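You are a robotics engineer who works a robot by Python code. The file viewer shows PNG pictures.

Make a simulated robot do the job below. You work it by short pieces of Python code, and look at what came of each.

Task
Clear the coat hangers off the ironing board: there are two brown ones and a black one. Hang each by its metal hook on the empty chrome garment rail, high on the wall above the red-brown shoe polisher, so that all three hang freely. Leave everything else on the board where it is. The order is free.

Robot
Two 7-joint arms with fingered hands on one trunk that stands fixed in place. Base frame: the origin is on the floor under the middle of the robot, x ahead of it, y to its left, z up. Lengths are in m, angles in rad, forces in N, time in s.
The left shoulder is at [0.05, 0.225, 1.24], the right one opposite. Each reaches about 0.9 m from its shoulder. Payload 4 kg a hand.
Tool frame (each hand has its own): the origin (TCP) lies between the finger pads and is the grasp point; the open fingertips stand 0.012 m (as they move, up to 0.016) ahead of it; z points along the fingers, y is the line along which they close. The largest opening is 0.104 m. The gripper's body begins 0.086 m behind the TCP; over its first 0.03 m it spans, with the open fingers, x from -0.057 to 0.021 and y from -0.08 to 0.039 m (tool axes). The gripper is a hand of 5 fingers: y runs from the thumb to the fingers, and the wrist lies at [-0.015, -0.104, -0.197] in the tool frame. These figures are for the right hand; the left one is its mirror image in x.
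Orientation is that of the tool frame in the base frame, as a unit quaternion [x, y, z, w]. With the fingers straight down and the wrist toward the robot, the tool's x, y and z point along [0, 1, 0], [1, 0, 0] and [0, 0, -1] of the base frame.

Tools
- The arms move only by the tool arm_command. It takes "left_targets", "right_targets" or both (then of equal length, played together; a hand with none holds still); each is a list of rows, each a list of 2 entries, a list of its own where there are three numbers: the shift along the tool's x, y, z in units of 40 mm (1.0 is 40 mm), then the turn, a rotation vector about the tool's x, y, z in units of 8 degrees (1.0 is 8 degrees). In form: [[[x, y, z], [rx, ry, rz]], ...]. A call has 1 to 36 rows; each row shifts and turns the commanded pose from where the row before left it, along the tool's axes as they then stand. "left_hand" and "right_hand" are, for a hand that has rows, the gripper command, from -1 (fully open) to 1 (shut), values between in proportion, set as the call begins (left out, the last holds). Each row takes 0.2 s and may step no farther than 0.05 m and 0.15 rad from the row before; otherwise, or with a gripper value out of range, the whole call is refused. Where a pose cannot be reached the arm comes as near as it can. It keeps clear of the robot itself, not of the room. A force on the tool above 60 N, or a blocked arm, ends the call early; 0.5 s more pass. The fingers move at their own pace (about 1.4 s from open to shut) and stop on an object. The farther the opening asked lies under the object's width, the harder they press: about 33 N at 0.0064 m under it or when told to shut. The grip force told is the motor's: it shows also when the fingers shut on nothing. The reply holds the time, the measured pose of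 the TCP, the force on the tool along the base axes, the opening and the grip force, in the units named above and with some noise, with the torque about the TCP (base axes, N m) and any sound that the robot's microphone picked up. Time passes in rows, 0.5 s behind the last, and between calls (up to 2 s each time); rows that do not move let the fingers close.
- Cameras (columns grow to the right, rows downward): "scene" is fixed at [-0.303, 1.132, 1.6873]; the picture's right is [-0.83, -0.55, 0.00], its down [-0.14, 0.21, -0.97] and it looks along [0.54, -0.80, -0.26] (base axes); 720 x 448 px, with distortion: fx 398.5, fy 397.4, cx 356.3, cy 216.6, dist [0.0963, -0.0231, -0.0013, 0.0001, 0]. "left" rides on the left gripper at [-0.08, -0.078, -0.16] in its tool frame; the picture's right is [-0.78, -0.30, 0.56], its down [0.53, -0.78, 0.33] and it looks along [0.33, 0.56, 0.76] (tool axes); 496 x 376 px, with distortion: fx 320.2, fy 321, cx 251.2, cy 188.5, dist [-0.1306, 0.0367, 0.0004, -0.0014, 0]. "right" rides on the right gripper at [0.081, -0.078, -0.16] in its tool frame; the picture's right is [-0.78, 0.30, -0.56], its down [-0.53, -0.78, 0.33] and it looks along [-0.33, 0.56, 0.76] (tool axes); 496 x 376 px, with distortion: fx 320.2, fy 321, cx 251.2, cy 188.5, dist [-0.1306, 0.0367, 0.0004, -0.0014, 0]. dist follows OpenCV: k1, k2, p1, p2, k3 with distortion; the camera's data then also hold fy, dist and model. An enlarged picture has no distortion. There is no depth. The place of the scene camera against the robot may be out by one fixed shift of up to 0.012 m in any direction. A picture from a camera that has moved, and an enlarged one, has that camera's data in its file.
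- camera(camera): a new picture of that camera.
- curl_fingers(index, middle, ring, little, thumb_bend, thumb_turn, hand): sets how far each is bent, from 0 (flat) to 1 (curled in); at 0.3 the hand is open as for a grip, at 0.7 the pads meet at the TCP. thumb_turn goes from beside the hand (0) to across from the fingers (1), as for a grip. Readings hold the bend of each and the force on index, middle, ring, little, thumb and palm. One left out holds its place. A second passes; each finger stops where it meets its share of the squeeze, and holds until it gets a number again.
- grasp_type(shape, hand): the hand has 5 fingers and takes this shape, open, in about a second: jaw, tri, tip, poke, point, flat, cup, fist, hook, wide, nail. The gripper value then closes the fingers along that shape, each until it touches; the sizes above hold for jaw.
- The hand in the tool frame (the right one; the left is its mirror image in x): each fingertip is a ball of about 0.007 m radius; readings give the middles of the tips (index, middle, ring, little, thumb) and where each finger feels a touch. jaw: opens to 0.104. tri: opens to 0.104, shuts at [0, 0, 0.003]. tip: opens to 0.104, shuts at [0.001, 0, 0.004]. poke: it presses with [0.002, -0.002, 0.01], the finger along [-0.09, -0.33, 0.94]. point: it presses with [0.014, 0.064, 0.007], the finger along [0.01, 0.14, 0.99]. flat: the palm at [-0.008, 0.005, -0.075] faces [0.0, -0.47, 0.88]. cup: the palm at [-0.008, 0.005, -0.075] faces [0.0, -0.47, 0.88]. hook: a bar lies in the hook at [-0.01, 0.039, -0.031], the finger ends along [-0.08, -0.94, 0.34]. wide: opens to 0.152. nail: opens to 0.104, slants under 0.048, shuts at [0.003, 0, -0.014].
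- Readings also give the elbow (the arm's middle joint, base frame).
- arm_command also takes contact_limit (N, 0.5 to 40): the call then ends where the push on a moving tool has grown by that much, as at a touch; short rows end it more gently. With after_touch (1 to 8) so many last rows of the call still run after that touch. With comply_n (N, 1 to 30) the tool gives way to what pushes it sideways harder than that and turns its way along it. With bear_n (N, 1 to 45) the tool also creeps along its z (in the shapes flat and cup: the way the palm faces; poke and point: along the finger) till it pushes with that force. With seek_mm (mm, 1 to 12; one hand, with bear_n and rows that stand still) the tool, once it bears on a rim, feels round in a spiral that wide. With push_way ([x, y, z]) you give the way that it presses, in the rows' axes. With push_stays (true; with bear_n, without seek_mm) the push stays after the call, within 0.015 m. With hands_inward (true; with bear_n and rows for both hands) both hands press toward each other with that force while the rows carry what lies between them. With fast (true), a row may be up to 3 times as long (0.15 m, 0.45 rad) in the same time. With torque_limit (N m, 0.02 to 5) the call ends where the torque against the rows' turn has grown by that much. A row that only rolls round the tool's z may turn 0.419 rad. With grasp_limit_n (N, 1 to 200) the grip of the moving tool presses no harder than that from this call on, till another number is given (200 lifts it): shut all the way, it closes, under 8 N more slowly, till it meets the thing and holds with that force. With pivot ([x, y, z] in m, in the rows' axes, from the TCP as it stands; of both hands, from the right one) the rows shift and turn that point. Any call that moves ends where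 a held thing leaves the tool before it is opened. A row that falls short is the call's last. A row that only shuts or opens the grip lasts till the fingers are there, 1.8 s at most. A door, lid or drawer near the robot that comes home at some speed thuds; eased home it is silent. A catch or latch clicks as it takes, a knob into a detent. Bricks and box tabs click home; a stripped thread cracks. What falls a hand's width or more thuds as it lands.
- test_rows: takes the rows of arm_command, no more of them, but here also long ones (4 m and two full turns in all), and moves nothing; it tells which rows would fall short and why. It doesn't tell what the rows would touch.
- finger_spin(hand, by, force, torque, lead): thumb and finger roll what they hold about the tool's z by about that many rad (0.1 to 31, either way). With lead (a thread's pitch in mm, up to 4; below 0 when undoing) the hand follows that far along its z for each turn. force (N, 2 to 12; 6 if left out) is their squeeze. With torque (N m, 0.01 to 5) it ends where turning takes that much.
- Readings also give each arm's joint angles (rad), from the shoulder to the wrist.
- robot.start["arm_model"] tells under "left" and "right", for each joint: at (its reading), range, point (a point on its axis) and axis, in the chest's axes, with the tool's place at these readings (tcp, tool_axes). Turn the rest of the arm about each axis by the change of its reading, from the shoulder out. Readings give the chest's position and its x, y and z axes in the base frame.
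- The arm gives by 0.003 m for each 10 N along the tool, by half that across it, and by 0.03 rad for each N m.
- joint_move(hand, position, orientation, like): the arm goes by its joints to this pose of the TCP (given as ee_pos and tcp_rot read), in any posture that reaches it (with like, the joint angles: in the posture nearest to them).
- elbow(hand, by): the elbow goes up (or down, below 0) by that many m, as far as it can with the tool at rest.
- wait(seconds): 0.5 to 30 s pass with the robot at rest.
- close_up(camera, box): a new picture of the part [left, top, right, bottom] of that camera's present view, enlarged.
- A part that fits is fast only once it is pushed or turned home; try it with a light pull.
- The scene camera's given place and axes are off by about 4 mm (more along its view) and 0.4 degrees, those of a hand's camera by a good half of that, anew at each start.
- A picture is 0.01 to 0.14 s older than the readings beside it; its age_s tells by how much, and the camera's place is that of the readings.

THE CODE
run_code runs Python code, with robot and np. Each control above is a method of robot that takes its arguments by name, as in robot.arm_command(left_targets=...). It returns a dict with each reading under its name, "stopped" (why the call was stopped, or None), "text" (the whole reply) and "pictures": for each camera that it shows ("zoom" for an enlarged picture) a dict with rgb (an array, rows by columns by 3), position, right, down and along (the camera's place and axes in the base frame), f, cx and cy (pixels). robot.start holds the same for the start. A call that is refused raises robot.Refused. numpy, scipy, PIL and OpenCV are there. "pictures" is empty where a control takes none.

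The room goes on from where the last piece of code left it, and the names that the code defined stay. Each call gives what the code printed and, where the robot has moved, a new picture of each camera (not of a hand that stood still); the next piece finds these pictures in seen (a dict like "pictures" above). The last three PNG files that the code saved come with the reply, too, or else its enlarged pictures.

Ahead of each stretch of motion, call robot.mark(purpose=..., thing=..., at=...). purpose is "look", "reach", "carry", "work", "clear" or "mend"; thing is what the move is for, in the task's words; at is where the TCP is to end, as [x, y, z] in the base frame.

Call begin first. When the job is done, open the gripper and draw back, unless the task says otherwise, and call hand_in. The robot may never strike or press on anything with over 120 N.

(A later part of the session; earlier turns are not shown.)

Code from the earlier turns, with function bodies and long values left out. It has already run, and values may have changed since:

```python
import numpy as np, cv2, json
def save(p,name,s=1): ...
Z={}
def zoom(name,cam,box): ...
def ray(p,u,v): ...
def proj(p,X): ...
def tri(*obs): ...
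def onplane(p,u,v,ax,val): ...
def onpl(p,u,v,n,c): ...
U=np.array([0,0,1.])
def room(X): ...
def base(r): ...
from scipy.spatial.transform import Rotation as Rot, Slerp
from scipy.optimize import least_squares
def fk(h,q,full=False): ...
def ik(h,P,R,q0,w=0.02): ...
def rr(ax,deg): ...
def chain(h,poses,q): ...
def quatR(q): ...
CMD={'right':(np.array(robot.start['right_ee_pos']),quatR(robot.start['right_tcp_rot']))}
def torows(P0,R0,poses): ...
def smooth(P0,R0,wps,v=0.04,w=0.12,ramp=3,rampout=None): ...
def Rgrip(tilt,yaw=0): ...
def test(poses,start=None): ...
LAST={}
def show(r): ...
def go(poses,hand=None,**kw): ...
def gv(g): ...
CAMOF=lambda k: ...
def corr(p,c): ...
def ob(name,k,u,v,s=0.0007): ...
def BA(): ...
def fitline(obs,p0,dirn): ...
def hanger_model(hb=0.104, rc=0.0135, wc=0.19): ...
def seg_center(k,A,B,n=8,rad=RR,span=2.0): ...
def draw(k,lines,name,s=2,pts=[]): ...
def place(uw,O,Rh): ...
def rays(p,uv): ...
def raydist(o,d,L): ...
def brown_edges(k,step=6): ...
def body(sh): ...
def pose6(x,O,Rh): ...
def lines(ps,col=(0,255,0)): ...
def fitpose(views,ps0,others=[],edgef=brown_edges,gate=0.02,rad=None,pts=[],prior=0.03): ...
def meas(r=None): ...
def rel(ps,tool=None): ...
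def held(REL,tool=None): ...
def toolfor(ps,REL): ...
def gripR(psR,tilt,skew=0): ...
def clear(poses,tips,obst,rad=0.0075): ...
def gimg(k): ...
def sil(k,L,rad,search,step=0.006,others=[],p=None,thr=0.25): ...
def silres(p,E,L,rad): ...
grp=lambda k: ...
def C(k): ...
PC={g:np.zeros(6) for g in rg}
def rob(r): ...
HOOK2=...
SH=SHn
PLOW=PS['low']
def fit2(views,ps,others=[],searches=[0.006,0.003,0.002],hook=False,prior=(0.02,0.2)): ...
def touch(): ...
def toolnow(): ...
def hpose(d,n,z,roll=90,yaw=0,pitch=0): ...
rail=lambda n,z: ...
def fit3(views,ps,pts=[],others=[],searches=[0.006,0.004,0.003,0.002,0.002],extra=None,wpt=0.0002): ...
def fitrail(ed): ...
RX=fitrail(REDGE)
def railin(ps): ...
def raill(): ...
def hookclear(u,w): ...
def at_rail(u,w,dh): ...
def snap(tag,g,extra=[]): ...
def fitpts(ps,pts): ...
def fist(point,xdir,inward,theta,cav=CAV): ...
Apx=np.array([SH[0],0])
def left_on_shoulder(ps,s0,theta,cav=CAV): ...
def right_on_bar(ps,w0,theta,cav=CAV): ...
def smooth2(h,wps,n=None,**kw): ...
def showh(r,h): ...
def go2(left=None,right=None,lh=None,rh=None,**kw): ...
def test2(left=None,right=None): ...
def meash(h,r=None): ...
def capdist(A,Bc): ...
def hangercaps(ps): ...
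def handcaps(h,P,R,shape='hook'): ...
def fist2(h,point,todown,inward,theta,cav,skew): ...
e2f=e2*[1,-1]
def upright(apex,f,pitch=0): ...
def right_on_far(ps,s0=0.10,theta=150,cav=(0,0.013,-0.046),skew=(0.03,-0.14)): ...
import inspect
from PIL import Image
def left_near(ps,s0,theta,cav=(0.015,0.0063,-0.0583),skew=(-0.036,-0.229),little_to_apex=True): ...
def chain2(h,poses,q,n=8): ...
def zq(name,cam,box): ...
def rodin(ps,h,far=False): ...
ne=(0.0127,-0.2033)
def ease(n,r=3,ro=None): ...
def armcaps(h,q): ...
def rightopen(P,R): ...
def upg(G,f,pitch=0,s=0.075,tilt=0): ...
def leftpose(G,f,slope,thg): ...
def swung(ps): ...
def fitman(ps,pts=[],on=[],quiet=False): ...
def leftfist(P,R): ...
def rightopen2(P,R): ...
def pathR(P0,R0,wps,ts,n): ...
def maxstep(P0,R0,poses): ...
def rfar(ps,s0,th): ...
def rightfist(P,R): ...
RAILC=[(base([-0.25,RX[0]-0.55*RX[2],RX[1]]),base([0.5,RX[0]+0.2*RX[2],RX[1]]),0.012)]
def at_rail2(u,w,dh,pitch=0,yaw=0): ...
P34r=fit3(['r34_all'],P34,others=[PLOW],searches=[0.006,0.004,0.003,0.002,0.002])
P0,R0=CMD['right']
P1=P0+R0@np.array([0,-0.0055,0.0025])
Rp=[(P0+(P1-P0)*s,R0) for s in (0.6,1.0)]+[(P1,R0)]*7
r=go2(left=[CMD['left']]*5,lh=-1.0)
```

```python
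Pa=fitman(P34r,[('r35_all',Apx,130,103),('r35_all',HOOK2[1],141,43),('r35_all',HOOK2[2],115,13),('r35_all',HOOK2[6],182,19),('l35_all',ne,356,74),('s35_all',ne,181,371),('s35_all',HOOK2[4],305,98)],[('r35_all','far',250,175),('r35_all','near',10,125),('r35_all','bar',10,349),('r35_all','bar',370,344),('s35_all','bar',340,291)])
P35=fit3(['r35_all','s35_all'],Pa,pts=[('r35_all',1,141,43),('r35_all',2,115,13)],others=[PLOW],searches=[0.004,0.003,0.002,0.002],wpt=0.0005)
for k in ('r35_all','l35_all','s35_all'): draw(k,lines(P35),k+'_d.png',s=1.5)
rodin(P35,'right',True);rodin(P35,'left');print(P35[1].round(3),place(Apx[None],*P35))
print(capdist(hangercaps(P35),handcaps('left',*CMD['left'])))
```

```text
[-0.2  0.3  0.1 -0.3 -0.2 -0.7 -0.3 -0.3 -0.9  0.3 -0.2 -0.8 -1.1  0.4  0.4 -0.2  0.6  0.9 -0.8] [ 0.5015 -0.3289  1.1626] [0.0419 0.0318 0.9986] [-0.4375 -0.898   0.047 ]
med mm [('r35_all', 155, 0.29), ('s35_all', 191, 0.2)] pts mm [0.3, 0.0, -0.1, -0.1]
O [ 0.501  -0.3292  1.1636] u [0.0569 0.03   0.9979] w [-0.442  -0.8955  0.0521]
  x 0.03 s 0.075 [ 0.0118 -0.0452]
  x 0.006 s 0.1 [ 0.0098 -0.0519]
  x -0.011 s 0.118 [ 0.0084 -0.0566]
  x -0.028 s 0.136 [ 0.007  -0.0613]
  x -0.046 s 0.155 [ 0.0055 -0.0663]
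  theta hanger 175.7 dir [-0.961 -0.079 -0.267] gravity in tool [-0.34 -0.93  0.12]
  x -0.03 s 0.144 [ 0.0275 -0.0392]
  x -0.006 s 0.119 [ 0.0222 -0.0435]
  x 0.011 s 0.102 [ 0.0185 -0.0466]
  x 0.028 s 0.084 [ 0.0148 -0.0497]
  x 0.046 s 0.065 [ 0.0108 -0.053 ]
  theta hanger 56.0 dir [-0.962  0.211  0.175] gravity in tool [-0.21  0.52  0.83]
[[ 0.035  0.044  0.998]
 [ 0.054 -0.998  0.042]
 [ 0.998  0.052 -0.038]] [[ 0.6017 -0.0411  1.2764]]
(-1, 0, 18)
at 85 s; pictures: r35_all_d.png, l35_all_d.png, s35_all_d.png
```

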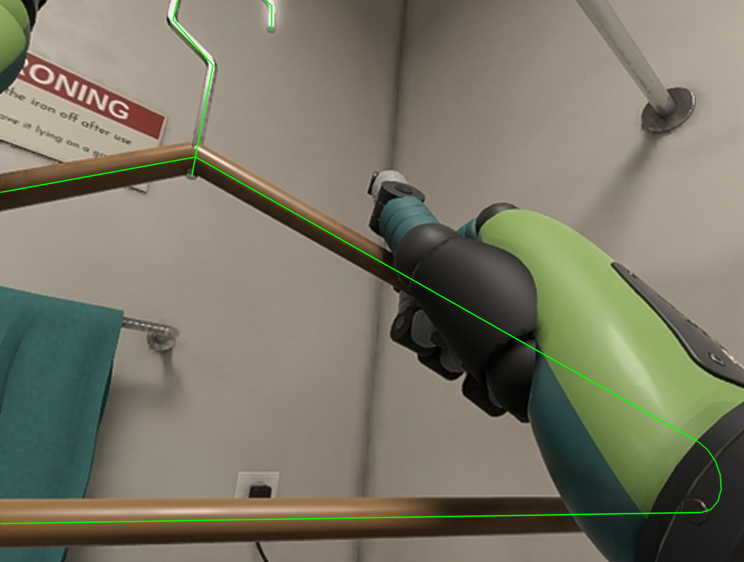

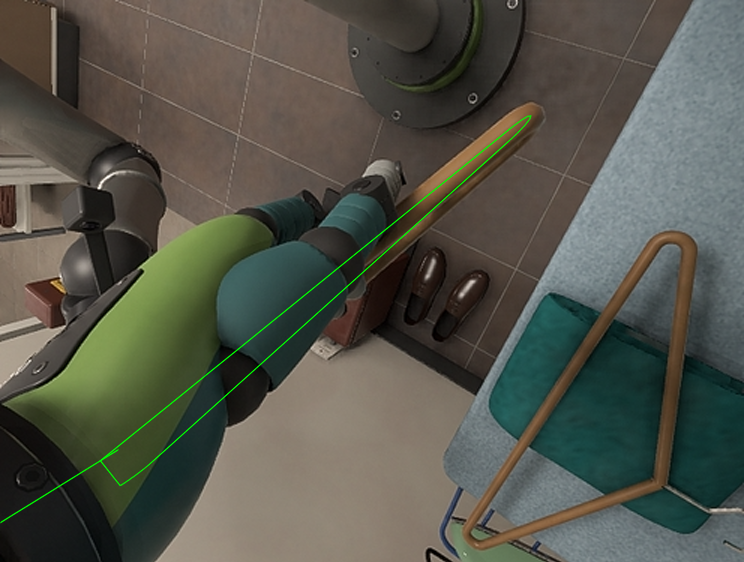

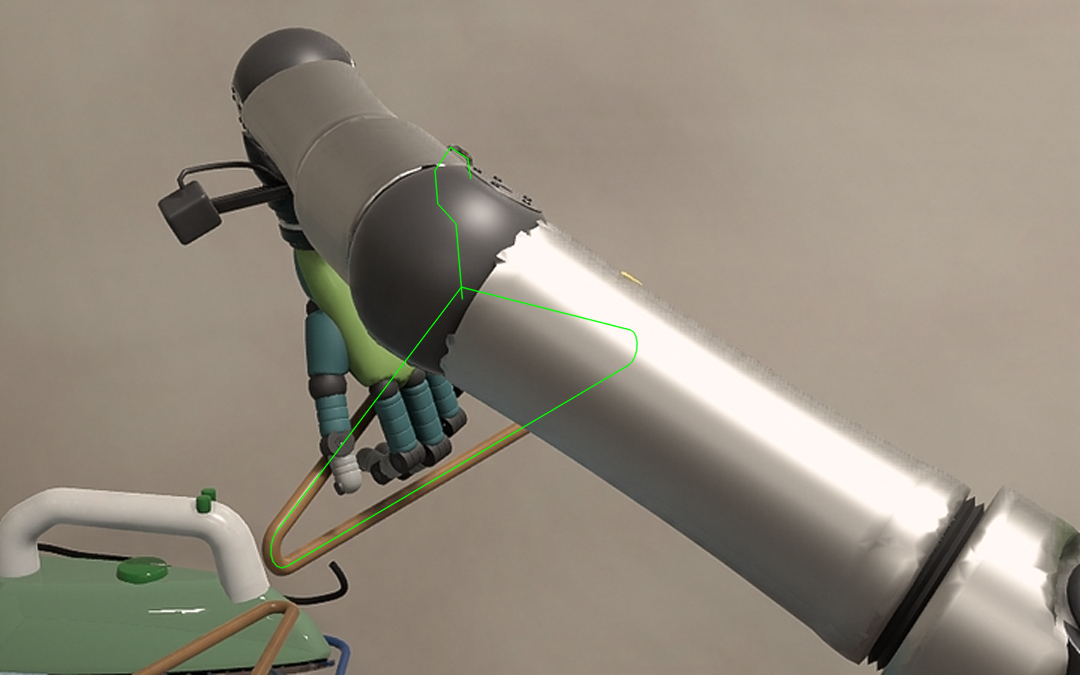

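```python
RRrel=rel(P35,CMD['right'])
zq('s35_b2','scene',[225,260,325,325])
PL2=fit3(['l35_all','s35_b2'],PLOW,others=[P35],searches=[0.005,0.003,0.002,0.002])
draw('s35_b2',lines(PL2),'a.png',s=1.5);draw('l35_all',lines(PL2),'b.png',s=2)
def lpick(ps,s0,th,cav=(0.02,0.0115,-0.052),skew=(-0.1,-0.17)): return left_near(ps,s0,th,cav,skew,False)
qseed=np.array([1.3,0.3,-1.2,0.6,-1.2,0.8,-1.5])
for s0 in (0.145,0.16):
  for th in (180,195):
    for sk in ((-0.1,-0.17),(-0.22,-0.2)):
        T=lpick(PL2,s0,th,skew=sk);q,e,er,pts=ik('left',*T,qseed);q,e,er,pts=ik('left',*T,q)
        print(s0,th,sk,q.round(2),round(e,4),round(er,3),'reach',np.linalg.norm(pts[5]-pts[1]).round(3),'wrist',room(pts[5]).round(3))
```

```text
med mm [('l35_all', 294, 0.36), ('s35_b2', 292, 0.3)] pts mm []
O [ 0.6853 -0.395   0.9371] u [ 0.9999 -0.0046  0.0103] w [-0.0046 -1.      0.0003]
0.145 180 (-0.1, -0.17) [ 1.39 -0.05 -1.86  0.44 -2.09  1.06 -1.48] 0.0 0.0 reach 0.672 wrist [ 0.622 -0.281  1.08 ]
0.145 180 (-0.22, -0.2) [ 1.41  0.05 -1.87  0.62 -2.12  1.   -1.47] 0.0 0.0 reach 0.659 wrist [ 0.619 -0.264  1.08 ]
0.145 195 (-0.1, -0.17) [ 1.36 -0.09 -2.01  0.47 -2.31  1.09 -1.28] 0.0 0.0 reach 0.671 wrist [ 0.592 -0.295  1.046]
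0.145 195 (-0.22, -0.2) [ 1.4  -0.   -2.02  0.65 -2.35  1.04 -1.26] 0.0 0.0 reach 0.657 wrist [ 0.589 -0.278  1.046]
0.16 180 (-0.1, -0.17) [ 1.41  0.04 -1.88  0.63 -2.12  1.09 -1.39] 0.0 0.0 reach 0.659 wrist [ 0.615 -0.268  1.08 ]
0.16 180 (-0.22, -0.2) [ 1.43  0.12 -1.88  0.76 -2.15  1.02 -1.41] 0.0 0.0 reach 0.646 wrist [ 0.613 -0.25   1.08 ]
0.16 195 (-0.1, -0.17) [ 1.4  -0.01 -2.02  0.65 -2.33  1.14 -1.19] 0.0 0.0 reach 0.657 wrist [ 0.585 -0.281  1.046]
0.16 195 (-0.22, -0.2) [ 1.43  0.06 -2.04  0.79 -2.37  1.08 -1.2 ] 0.0 0.0 reach 0.643 wrist [ 0.583 -0.264  1.046]
at 85 s; pictures: s35_b2.png, a.png, b.png
```

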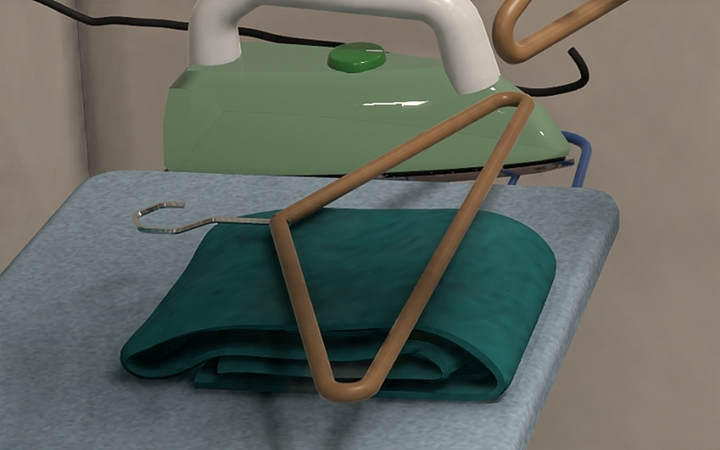

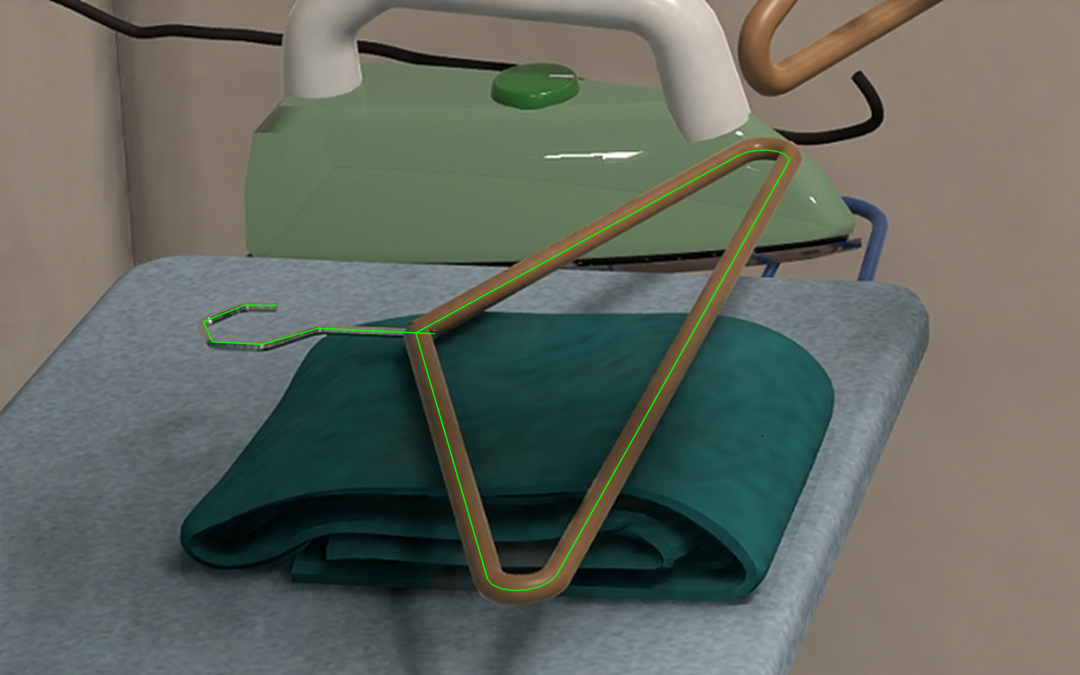

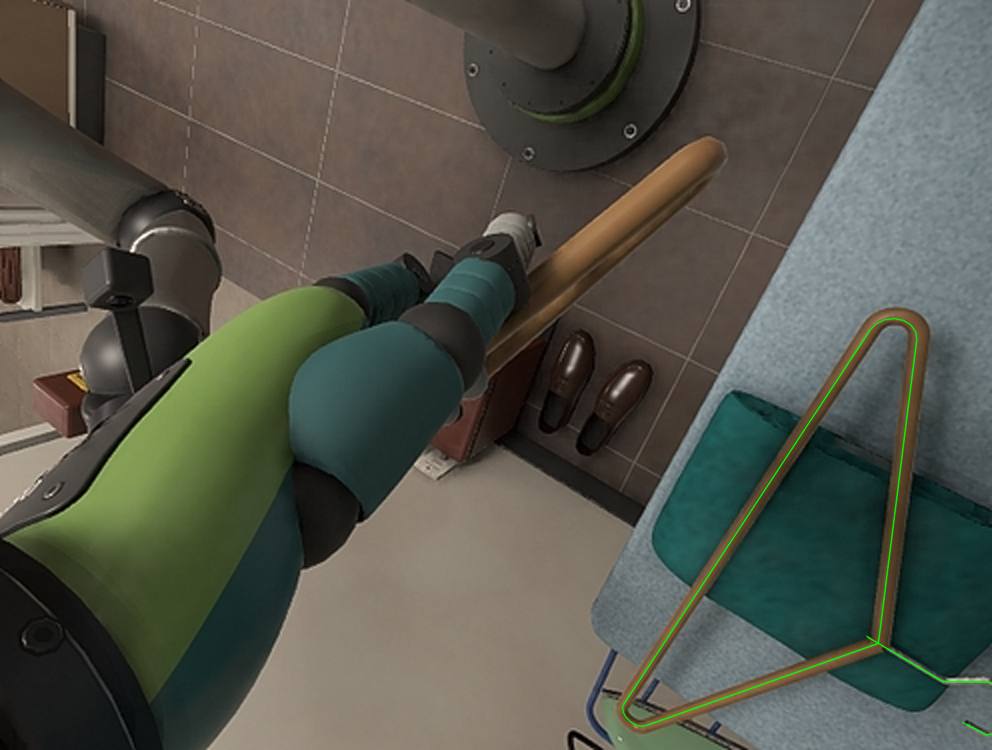

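```python
def rhang(u,w,dh,pitch=5,th=157,s0=0.1063,cav=(0,0.0100,-0.0530),skew=(-0.08,-0.26)):
    ps=at_rail2(u,w,dh,pitch);return right_on_far(ps,s0,th,cav,skew),ps
def swungf(ps):
    e=ps[1][:,:2]@e2f;A=place(Apx[None],*ps)[0];m=-ps[1][:,0]-e*(-ps[1][:,0]@e);g=-U-e*(-U@e)
    a=np.arctan2(np.cross(m,g)@e,m@g);Rr=Rot.from_rotvec(e*a).as_matrix();return A+Rr@(ps[0]-A),Rr@ps[1]
PR0,RR0=CMD['right'];PL0,RL0=CMD['left']
DH=0.35
Tend,Hend=rhang(0.172,0.052,DH)
Tm,_=rhang(0.215,0.13,DH+0.01,pitch=8)
Hm=upright(base([0.45,-0.43,1.39]),12,9);Tm0=right_on_far(Hm,0.1063,160,(0,0.01,-0.053),(-0.08,-0.26))
n=34
Rp=pathR(PR0,RR0,[(PR0,RR0),Tm0,Tm,Tend],[4,15,26,34],n)
TP=lpick(PL2,0.155,188,skew=(-0.15,-0.18));HOV=(TP[0]+U*0.075+TP[1][:,1]*0.02,TP[1])
nrm=P35[1][:,2]
Rhalf=Slerp([0,1],Rot.from_matrix([RL0,HOV[1]]))
Lp=pathR(PL0,RL0,[(PL0-nrm*0.045+U*0.003,RL0),(PL0-nrm*0.06+U*0.05+[0,0.03,0],Rhalf(0.06).as_matrix()),(np.array([0.66,0.12,1.17]),Rhalf(0.6).as_matrix()),HOV],[4,9,22,32],n)
print(maxstep(PL0,RL0,Lp),maxstep(PR0,RR0,Rp))
q=np.array(LAST['r']['left_joint angles']);q2=np.array(LAST['r']['right_joint angles'])
for i,((PL,RL),(PR,RR)) in enumerate(zip(Lp,Rp)):
    q=ik('left',PL,RL,q)[0];q2=ik('right',PR,RR,q2)[0];ps=swungf(held(RRrel,(PR,RR)))
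    if i%2 or i<10:print(i+1,q.round(1),q2.round(1),'h-left',capdist(hangercaps(ps),handcaps('left',PL,RL)+armcaps('left',q)),'hands',capdist(handcaps('left',PL,RL)+armcaps('left',q),rightfist(PR,RR)+armcaps('right',q2))[0],'rail',capdist(hangercaps(ps),RAILC)[0],capdist(rightfist(PR,RR)+armcaps('right',q2),RAILC)[0])
test2(Lp,Rp)
```

```text
(np.float64(0.034), np.float64(0.131)) (np.float64(0.021), np.float64(0.036))
1 [ 2.1  0.2 -1.9  1.  -0.8  1.6  0.7] [ 0.5  0.3 -0.4  2.  -0.7 -0.4  1.4] h-left (9, 0, 18) hands 102 rail 438 452
2 [ 2.1  0.3 -1.9  1.1 -0.9  1.5  0.7] [ 0.5  0.3 -0.4  2.  -0.7 -0.4  1.4] h-left (19, 0, 16) hands 92 rail 438 452
3 [ 2.1  0.3 -1.9  1.2 -0.9  1.5  0.8] [ 0.5  0.3 -0.4  2.  -0.7 -0.5  1.4] h-left (30, 0, 16) hands 83 rail 438 452
4 [ 2.1  0.3 -1.9  1.2 -0.9  1.5  0.8] [ 0.5  0.3 -0.4  2.  -0.7 -0.5  1.4] h-left (37, 0, 16) hands 78 rail 438 452
5 [ 2.1  0.3 -1.8  1.3 -0.9  1.5  0.8] [ 0.5  0.3 -0.4  2.  -0.7 -0.5  1.4] h-left (39, 0, 16) hands 80 rail 436 449
6 [ 2.1  0.3 -1.8  1.3 -0.9  1.6  0.8] [ 0.5  0.4 -0.4  2.  -0.7 -0.5  1.4] h-left (40, 0, 7) hands 92 rail 430 442
7 [ 2.1  0.4 -1.9  1.3 -0.9  1.6  0.8] [ 0.5  0.4 -0.4  2.  -0.6 -0.5  1.4] h-left (43, 0, 10) hands 110 rail 420 431
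8 [ 2.2  0.4 -1.9  1.2 -0.8  1.6  0.7] [ 0.6  0.5 -0.4  2.  -0.5 -0.5  1.4] h-left (46, 0, 10) hands 131 rail 407 417
9 [ 2.2  0.4 -1.9  1.2 -0.8  1.6  0.7] [ 0.6  0.6 -0.5  2.  -0.4 -0.5  1.4] h-left (44, 0, 10) hands 152 rail 393 400
10 [ 2.2  0.3 -1.9  1.2 -0.8  1.7  0.6] [ 0.7  0.6 -0.5  2.  -0.3 -0.5  1.4] h-left (40, 0, 10) hands 175 rail 376 382
12 [ 2.2  0.3 -2.   1.2 -0.8  1.7  0.4] [ 0.8  0.8 -0.5  1.9 -0.1 -0.4  1.4] h-left (31, 1, 13) hands 227 rail 341 344
14 [ 2.2  0.3 -2.   1.2 -0.9  1.7  0.2] [ 0.9  0.9 -0.6  1.9  0.  -0.4  1.4] h-left (40, 2, 16) hands 248 rail 305 307
16 [ 2.2  0.2 -2.1  1.1 -1.   1.7 -0. ] [ 1.1  1.  -0.7  1.8  0.2 -0.3  1.4] h-left (77, 1, 2) hands 254 rail 273 274
18 [ 2.2  0.2 -2.1  1.1 -1.1  1.7 -0.2] [ 1.3  1.1 -1.   1.7  0.4 -0.1  1.4] h-left (80, 1, 3) hands 268 rail 237 238
20 [ 2.1  0.2 -2.1  1.1 -1.2  1.7 -0.4] [ 1.8  1.2 -1.5  1.6  0.5  0.1  1.5] h-left (94, 1, 21) hands 294 rail 199 198
22 [ 2.1  0.2 -2.1  1.1 -1.4  1.7 -0.6] [ 2.1  1.2 -1.7  1.5  0.3  0.3  1.8] h-left (115, 3, 21) hands 330 rail 161 158
24 [ 2.   0.2 -2.   1.1 -1.6  1.6 -0.7] [ 2.1  1.1 -1.8  1.4  0.2  0.4  2. ] h-left (159, 4, 21) hands 340 rail 128 123
26 [ 1.8  0.2 -2.   1.1 -1.8  1.5 -0.9] [ 2.2  1.1 -1.8  1.3  0.1  0.5  2.2] h-left (224, 5, 21) hands 340 rail 102 95
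28 [ 1.7  0.2 -1.9  1.  -2.   1.4 -1.2] [ 2.2  1.1 -1.7  1.1  0.   0.6  2.2] h-left (299, 5, 21) hands 340 rail 76 69
30 [ 1.6  0.1 -1.9  0.8 -2.1  1.2 -1.3] [ 2.2  1.  -1.7  1.   0.   0.7  2.3] h-left (365, 5, 20) hands 340 rail 49 47
32 [ 1.5  0.1 -1.9  0.7 -2.2  1.1 -1.4] [ 2.2  1.  -1.7  0.9 -0.   0.7  2.3] h-left (399, 5, 20) hands 340 rail 28 33
34 [ 1.5  0.1 -1.9  0.7 -2.2  1.1 -1.4] [ 2.2  0.9 -1.7  0.8 -0.   0.8  2.3] h-left (407, 5, 20) hands 340 rail 20 30
['every row is in reach']
at 85 s; pictures: scene
```

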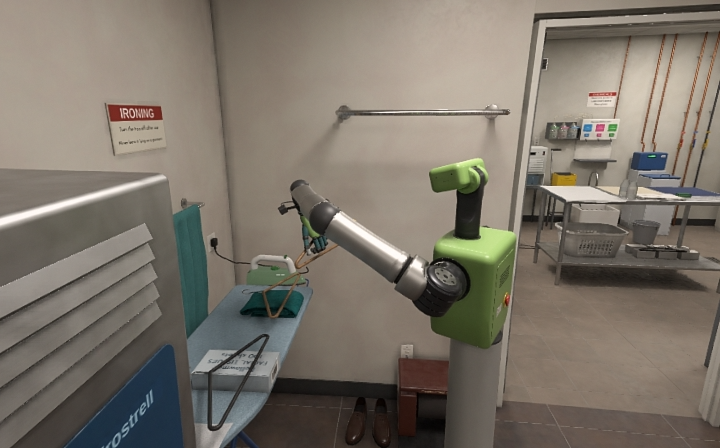

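```python
Lp=pathR(PL0,RL0,[(PL0-nrm*0.045+U*0.003,RL0),(PL0-nrm*0.06+U*0.03+[0,0.05,0],Rhalf(0.1).as_matrix()),(np.array([0.66,0.13,1.15]),Rhalf(0.62).as_matrix()),HOV],[4,11,23,33],n)
print(maxstep(PL0,RL0,Lp),min(capdist(hangercaps(swungf(held(RRrel,b))),handcaps('left',*a))[0] for a,b in list(zip(Lp,Rp))[4:]))
robot.mark(purpose='carry',thing='brown hanger 1 to the garment rail',at=Tend[0].tolist())
r=go2(left=Lp,right=Rp)
```

```text
(np.float64(0.031), np.float64(0.126)) 35
left t 92.7 stopped None tcp(room) [ 0.7587 -0.2754  0.9653] F [ 0.3 -0.3  0.3] tq [ 0.03 -0.01  0.  ] gap 0.0399 grip 0.0 lag [ 1.1  1.5 -0.9] 0.4
  q [1.604, 0.047, -2.131, 0.724, -1.979, 1.07, -1.36] elbow [0.3978, 0.2253, 1.2408] bend [0.59, 0.53, 0.58, 0.68, 0.76, 0.13] ff [0.1, 0.1, 0.2, 0.0, 0.0, 0.1]
  tips [[-0.0085, 0.0323, -0.0158], [0.0103, 0.0368, -0.0099], [0.028, 0.0311, -0.015], [0.0458, 0.0215, -0.0296], [-0.0502, 0.0484, -0.0421]]
   []
right t 92.7 stopped None tcp(room) [ 0.3952 -0.6864  1.5551] F [ 0.5 -0.5 -1.5] tq [-0.03 -0.05  0.01] gap 0.0484 grip 1.7 lag [ 1.9 -1.4 -1.5] 0.5
  q [2.337, 0.897, -2.152, 0.785, 0.398, 0.817, 2.133] elbow [0.2234, -0.4895, 1.3926] bend [0.99, 0.98, 1.0, 0.96, 0.79, 0.15] ff [1.1, 1.2, 0.1, 1.3, 0.0, 0.0]
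  tips [[0.0069, -0.0012, -0.0563], [-0.0103, -0.0021, -0.0529], [-0.0269, -0.0075, -0.0644], [-0.043, -0.0097, -0.0629], [0.0389, 0.0514, -0.0396]]
   ['right_touch: [[0.0073, 0.0067, -0.0512], [-0.0107, 0.004, -0.055], -, [-0.047, 0.0117, -0.0666], -]']
at 93 s; pictures: scene, right, left
```

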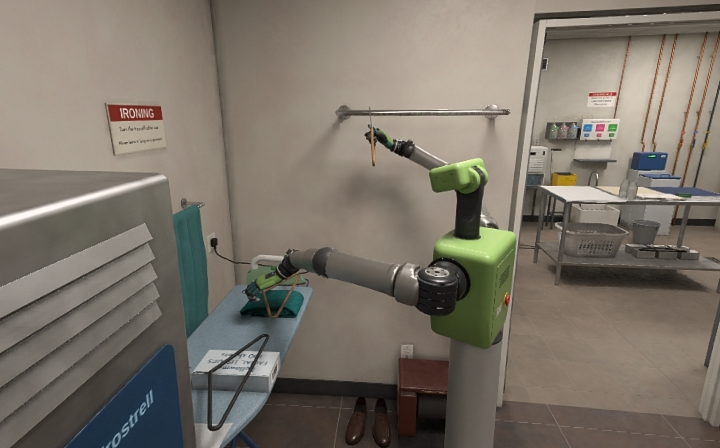

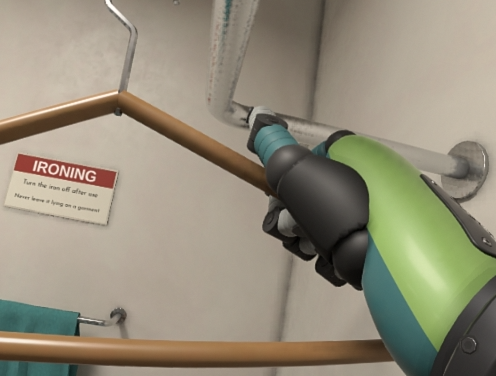

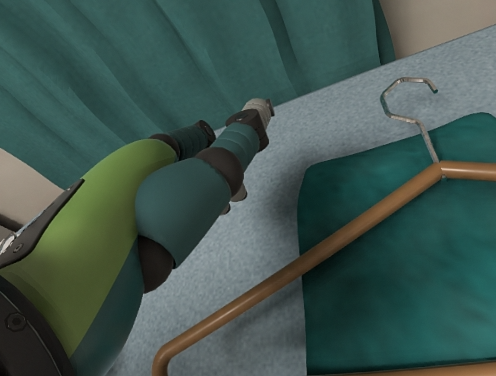

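```python
def wide(name,cam):
    p=robot.camera(camera=cam)['pictures'][cam];Z[name]=p;return name
zq('r36_all','right',[0,0,496,376]);zq('s36_all','scene',[330,98,442,168]);zq('r36_hook','right',[80,0,280,150])
Hg=swungf(held(RRrel,meash('right')))
for k in ('r36_all','s36_all','r36_hook'): draw(k,lines(Hg)+raill() if isinstance(raill(),list) else lines(Hg)+[raill()],k+'_d.png',s=2 if k[0]=='r' else 1.5)
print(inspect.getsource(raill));print({k:v for k,v in Z['r36_all'].items() if k!='rgb'})
```

```text
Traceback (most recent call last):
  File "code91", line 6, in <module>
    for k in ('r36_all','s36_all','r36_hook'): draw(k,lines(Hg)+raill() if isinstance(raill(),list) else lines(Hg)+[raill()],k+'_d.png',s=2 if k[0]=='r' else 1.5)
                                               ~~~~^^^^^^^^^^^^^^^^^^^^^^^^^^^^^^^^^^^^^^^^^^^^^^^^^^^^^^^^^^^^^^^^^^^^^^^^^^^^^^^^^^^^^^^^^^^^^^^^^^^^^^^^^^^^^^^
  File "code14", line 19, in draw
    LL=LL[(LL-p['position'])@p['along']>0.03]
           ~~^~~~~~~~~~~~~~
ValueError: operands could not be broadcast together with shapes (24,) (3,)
at 93 s; pictures: r36_all.png, s36_all.png, r36_hook.png
```

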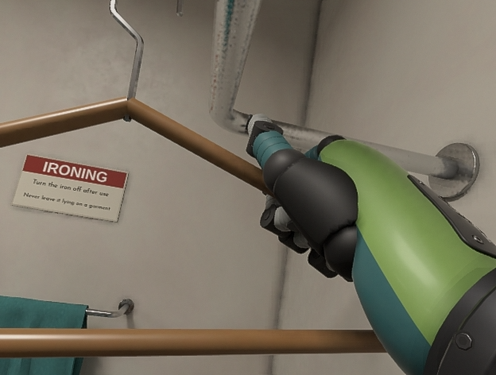

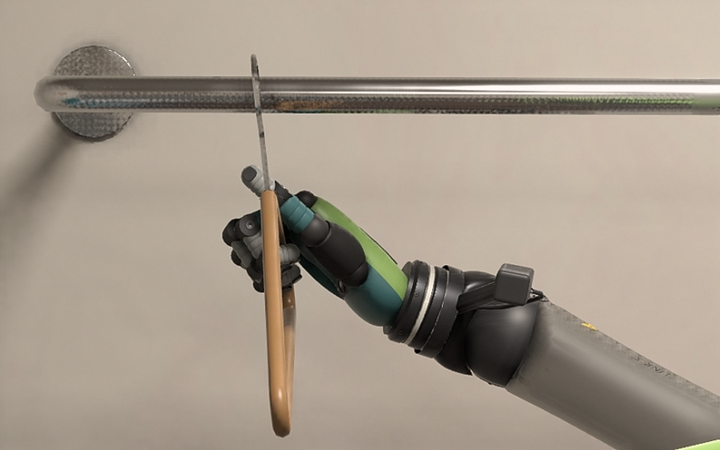

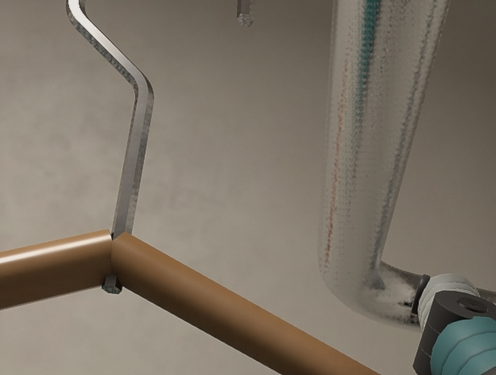

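```python
def railsil(k):
    """the rail's two outline edges as seen from picture k"""
    p=C(k);A=base([0.3,RX[0],RX[1]]);t=base([1,RX[2],RX[3]]);t/=np.linalg.norm(t)
    v=p['position']-A;v-=t*(v@t);dd=np.linalg.norm(v);a=v/dd;b=np.cross(t,a);c=0.012/dd;s=np.sqrt(1-c*c)
    return [(np.array([A+0.012*(c*a+sg*s*b)+t*x for x in np.linspace(-0.5,0.17,12)]),(255,0,0)) for sg in (1,-1)]
hp=[('r36_hook',1,143,92),('r36_hook',2,76,8),('r36_hook',6,246,19),('s36_all',4,254,58)]
P36=fit3(['r36_all','s36_all','r36_hook'],Hg,pts=hp,searches=[0.006,0.004,0.003,0.002,0.002],wpt=0.0003)
for k in ('r36_all','s36_all','r36_hook'): draw(k,lines(P36)+railsil(k),k+'_d.png',s=2 if k[0]=='r' else 1.5)
print('rail in hanger',railin(P36));rodin(P36,'right',True)
```

```text
med mm [('r36_all', 158, 0.52), ('s36_all', 163, 0.63), ('r36_hook', 20, 1.3)] pts mm [0.2, 0.0, -0.2, 0.2, -0.2, 0.8, 1.0, -0.7]
O [ 0.3453 -0.6144  1.501 ] u [0.0848 0.0866 0.9926] w [ 0.0495 -0.9953  0.0827]
rail in hanger [0.1746 0.054 ]
  x 0.03 s 0.074 [ 0.0119 -0.0387]
  x 0.006 s 0.099 [ 0.01   -0.0447]
  x -0.011 s 0.117 [ 0.0087 -0.0489]
  x -0.028 s 0.134 [ 0.0074 -0.0531]
  x -0.046 s 0.153 [ 0.006  -0.0576]
  theta hanger 169.3 dir [-0.968 -0.076 -0.241] gravity in tool [-0.34 -0.9   0.28]
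at 93 s; pictures: r36_all_d.png, s36_all_d.png, r36_hook_d.png
```

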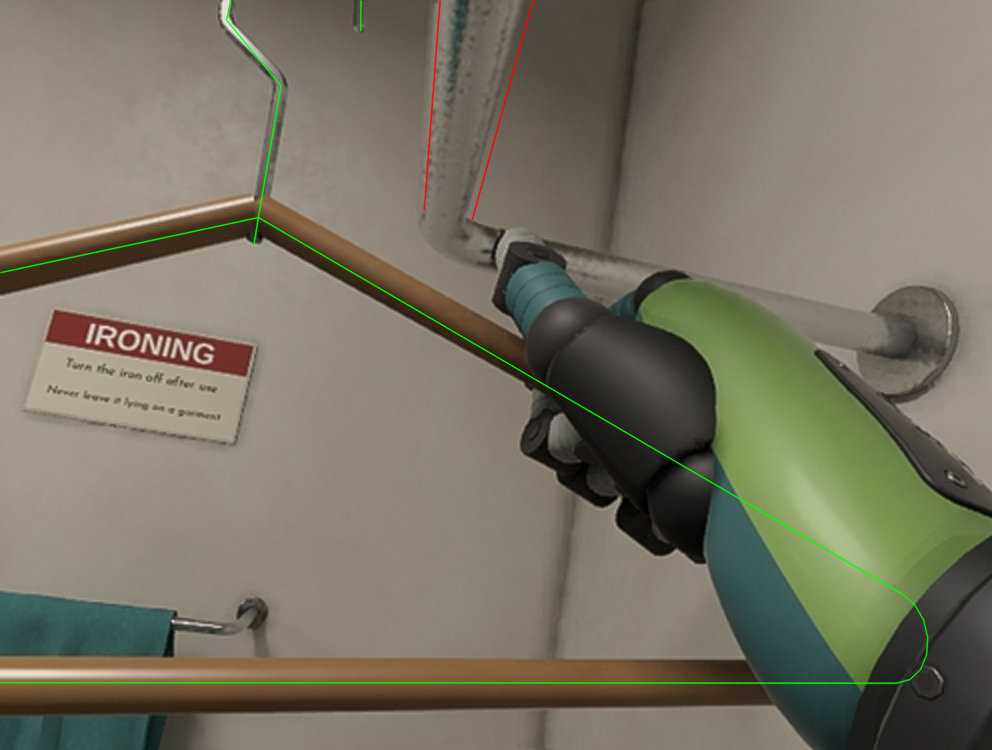

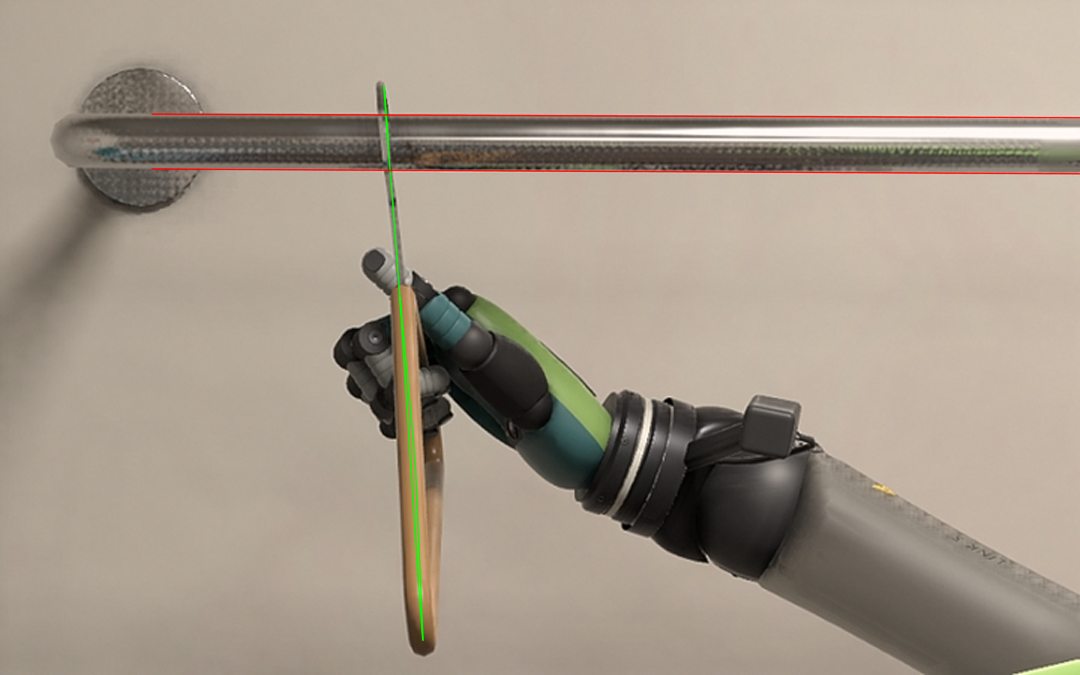

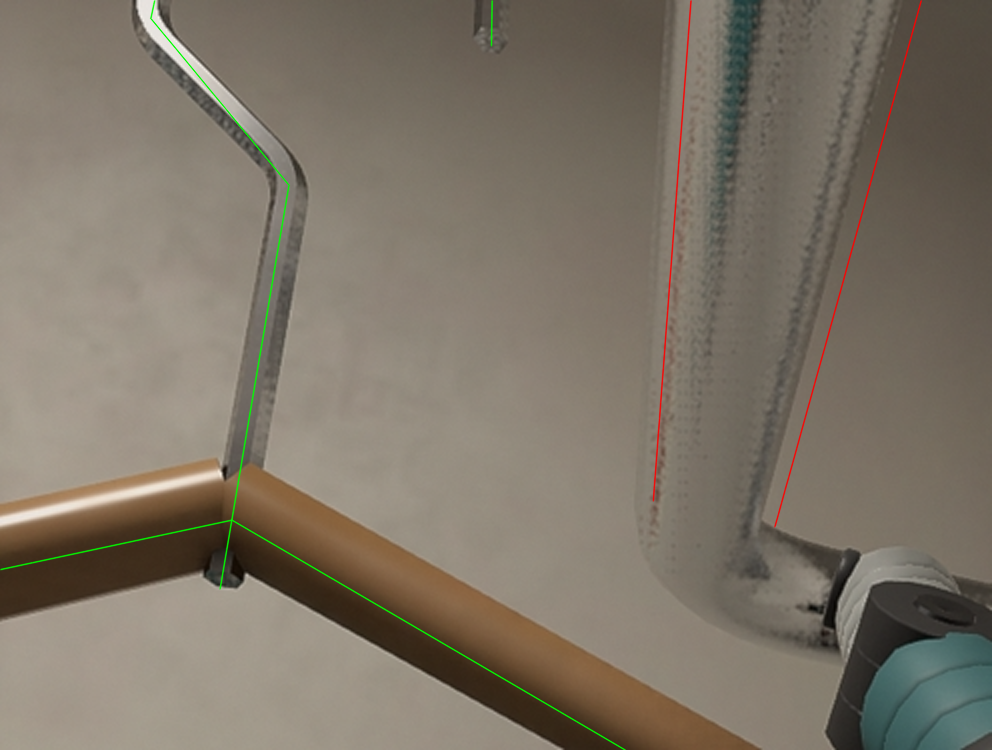

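```python
im=Z['r36_hook']['rgb'].astype(float).mean(2)
for y in (6,60,130,200,240):
    row=im[y-3:y+4].mean(0);g=np.abs(np.convolve(row,[1,1,0,-1,-1],'same'))
    print(y,[(x,round(g[x])) for x in range(300,470) if g[x]>4 and g[x]>=g[x-2:x+3].max()])
a=Z['r36_hook']['rgb'].astype(float);a=np.clip((a-60)*2.8,0,255).astype(np.uint8);Image.fromarray(a).resize((1240,940),Image.BICUBIC).save('a.png')
print({k:v for k,v in Z['r36_all'].items() if k!='rgb'});print({k:v for k,v in Z['r36_hook'].items() if k!='rgb'})
Pc,Rc=CMD['right'];print(Pc+Rc@np.array([0.081,-0.078,-0.16]))
```

```text
6 [(332, 26), (338, 58), (343, 7), (357, 26), (363, 46), (366, 47), (375, 7), (380, 59), (389, 8), (392, 7), (402, 8), (406, 17), (413, 7), (420, 9), (425, 7), (432, 22), (436, 24), (444, 55), (450, 15)]
60 [(329, 16), (334, 32), (344, 15), (347, 18), (360, 36), (369, 34), (374, 33), (380, 16), (384, 7), (387, 9), (395, 8), (399, 7), (404, 5), (407, 5), (419, 41), (424, 24), (430, 41)]
130 [(324, 8), (329, 25), (338, 35), (341, 39), (351, 23), (362, 20), (371, 5), (375, 6), (379, 4), (382, 4), (390, 8), (401, 27), (406, 23), (412, 34), (415, 27)]
200 [(320, 9), (324, 7), (327, 7), (331, 23), (335, 30), (338, 15), (345, 9), (348, 13), (351, 10), (366, 4), (372, 4), (377, 7), (386, 29), (389, 32), (393, 23), (396, 41)]
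240 [(317, 14), (322, 6), (327, 39), (330, 37), (338, 10), (342, 6), (350, 4), (357, 4), (362, 5), (366, 6), (375, 40), (380, 24), (385, 46)]
{'position': array([ 0.4927, -0.4758,  1.5576]), 'right': array([ 0.3173, -0.9353,  0.1568]), 'down': array([ 0.2093, -0.0922, -0.9735]), 'along': array([0.9249, 0.3418, 0.1665]), 'f': 286.8, 'cx': 250.0, 'cy': 188.3, 'age_s': 0.026}
{'position': array([ 0.4927, -0.4758,  1.5576]), 'right': array([ 0.3173, -0.9353,  0.1568]), 'down': array([ 0.2093, -0.0922, -0.9735]), 'along': array([0.9249, 0.3418, 0.1665]), 'f': 728.8, 'cx': 423.6, 'cy': 462.9, 'age_s': 0.026}
[ 0.4899 -0.4747  1.5592]
at 93 s; pictures: a.png
```

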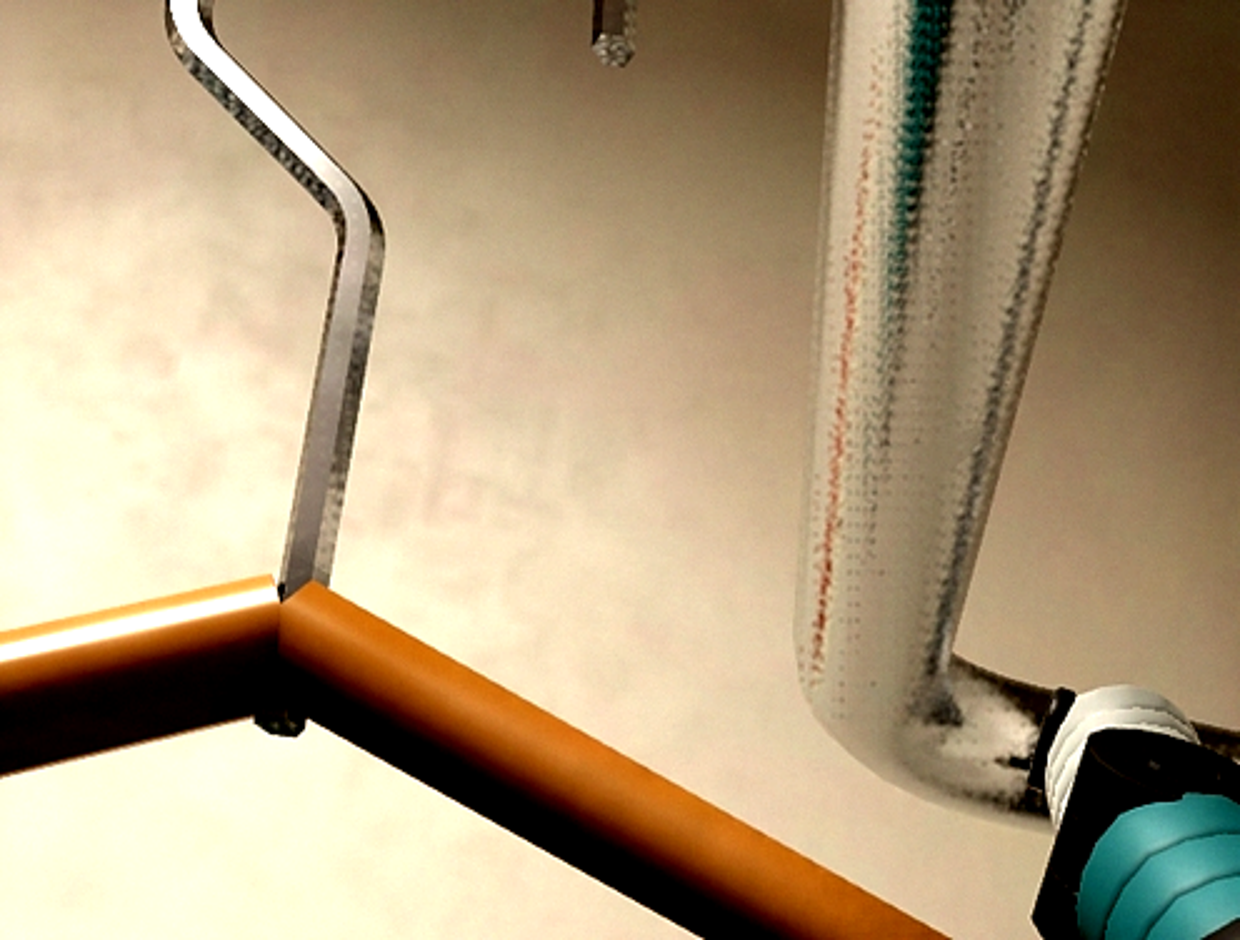

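```python
def raildist(p,uv):
    d=rays(p,np.asarray(uv,float));A=base([0.3,RX[0],RX[1]]);t=base([1,RX[2],RX[3]]);nn=np.cross(t,d);nn/=np.linalg.norm(nn,axis=1,keepdims=True)
    return np.abs(((p['position']-A)*nn).sum(1))-0.012
def fitrail(g,views,ps,pts,redges,searches=(0.004,0.003,0.002,0.002),wpt=0.0003,others=[]):
    B=body(SH);c=np.zeros(6)
    for search in searches:
        PC[g]=c;E={k:sil(k,place(B,*ps),SH[3],search,step=0.006,others=[(place(B,*o),SH[3]) for o in others]) for k in views};sc=search/4
        def f(x):
            PC[g]=x[6:];q=pose6(x[:6],*ps);L=place(B,*q);cam={k:C(k) for k in set(views)|{p[0] for p in pts}|set(redges)}
            out=[(0.5 if k[0]=='r' else 0.2)*rob(silres(cam[k],E[k],L,SH[3])/sc) for k in views]
            for k,i,u,v in pts:
                X=place(HOOK2[i:i+1],*q)[0];p=cam[k];out.append((proj(p,X)[0]-[u,v])*((X-p['position'])@p['along'])/p['f']/wpt)
            for k,uv in redges.items():out.append(raildist(cam[k],uv)/0.0003)
            return np.r_[np.concatenate(out),x[:3]/0.02,x[3:6]/0.2,x[6:9]/0.004,x[9:]/0.002]
        s=least_squares(f,np.r_[np.zeros(6),c],x_scale=0.002,ftol=1e-10);ps=pose6(s.x[:6],*ps);c=s.x[6:]
    PC[g]=c;L=place(B,*ps)
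    print('cam corr',(c*1000).round(1),'sil mm',[(k,len(E[k]),round(float(np.median(abs(silres(C(k),E[k],L,SH[3]))))*1000,2)) for k in views if len(E[k])],'rail mm',[(raildist(C(k),uv)*1000).round(1).tolist() for k,uv in redges.items()])
    print('pts mm',[((proj(C(k),place(HOOK2[i:i+1],*ps)[0])[0]-[u,v])*((place(HOOK2[i:i+1],*ps)[0]-C(k)['position'])@C(k)['along'])/C(k)['f']*1000).round(1).tolist() for k,i,u,v in pts])
    print('O',room(ps[0]),'u',room(ps[1][:,0]),'w',room(ps[1][:,1]),'rail in hanger',railin(ps))
    return ps
re={'r36_hook':[(332,6),(329,60),(324,130),(320,200),(317,240),(449,6),(433,60),(415,130),(397,200),(386,240)]}
hp=[('r36_hook',1,144,92),('r36_hook',2,75,8),('r36_hook',6,245,19),('s36_all',4,254,57)]
P36=fitrail('r36',['r36_all','s36_all','r36_hook'],P36,hp,re)
for k in ('r36_all','s36_all','r36_hook'): draw(k,lines(P36)+railsil(k),k+'_d.png',s=2 if k[0]=='r' else 1.5)
rodin(P36,'right',True);print(HOOK2)
```

```text
cam corr [ 1.7  5.2 -2.7  1.8  0.5  0.8] sil mm [('r36_all', 161, 0.38), ('s36_all', 164, 0.59), ('r36_hook', 22, 0.27)] rail mm [[0.3, 0.2, 0.4, 0.4, 0.6, 0.5, 0.1, 0.3, 0.5, 0.4]]
pts mm [[0.1, -0.5], [-0.0, 0.2], [-0.0, 0.2], [0.0, -0.3]]
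O [ 0.3423 -0.6194  1.502 ] u [0.1047 0.1009 0.9894] w [ 0.0331 -0.9946  0.098 ] rail in hanger [0.1736 0.0515]
  x 0.03 s 0.072 [ 0.0136 -0.0421]
  x 0.006 s 0.097 [ 0.0118 -0.0488]
  x -0.011 s 0.115 [ 0.0106 -0.0535]
  x -0.028 s 0.133 [ 0.0094 -0.0583]
  x -0.046 s 0.151 [ 0.0081 -0.0633]
  theta hanger 170.8 dir [-0.961 -0.07  -0.268] gravity in tool [-0.34 -0.9   0.28]
[[ 0.1052  0.    ]
 [ 0.1543 -0.0002]
 [ 0.1719 -0.0174]
 [ 0.193  -0.0174]
 [ 0.2033  0.0005]
 [ 0.1919  0.0176]
 [ 0.1786  0.0191]]
at 93 s; pictures: r36_all_d.png, s36_all_d.png, r36_hook_d.png
```

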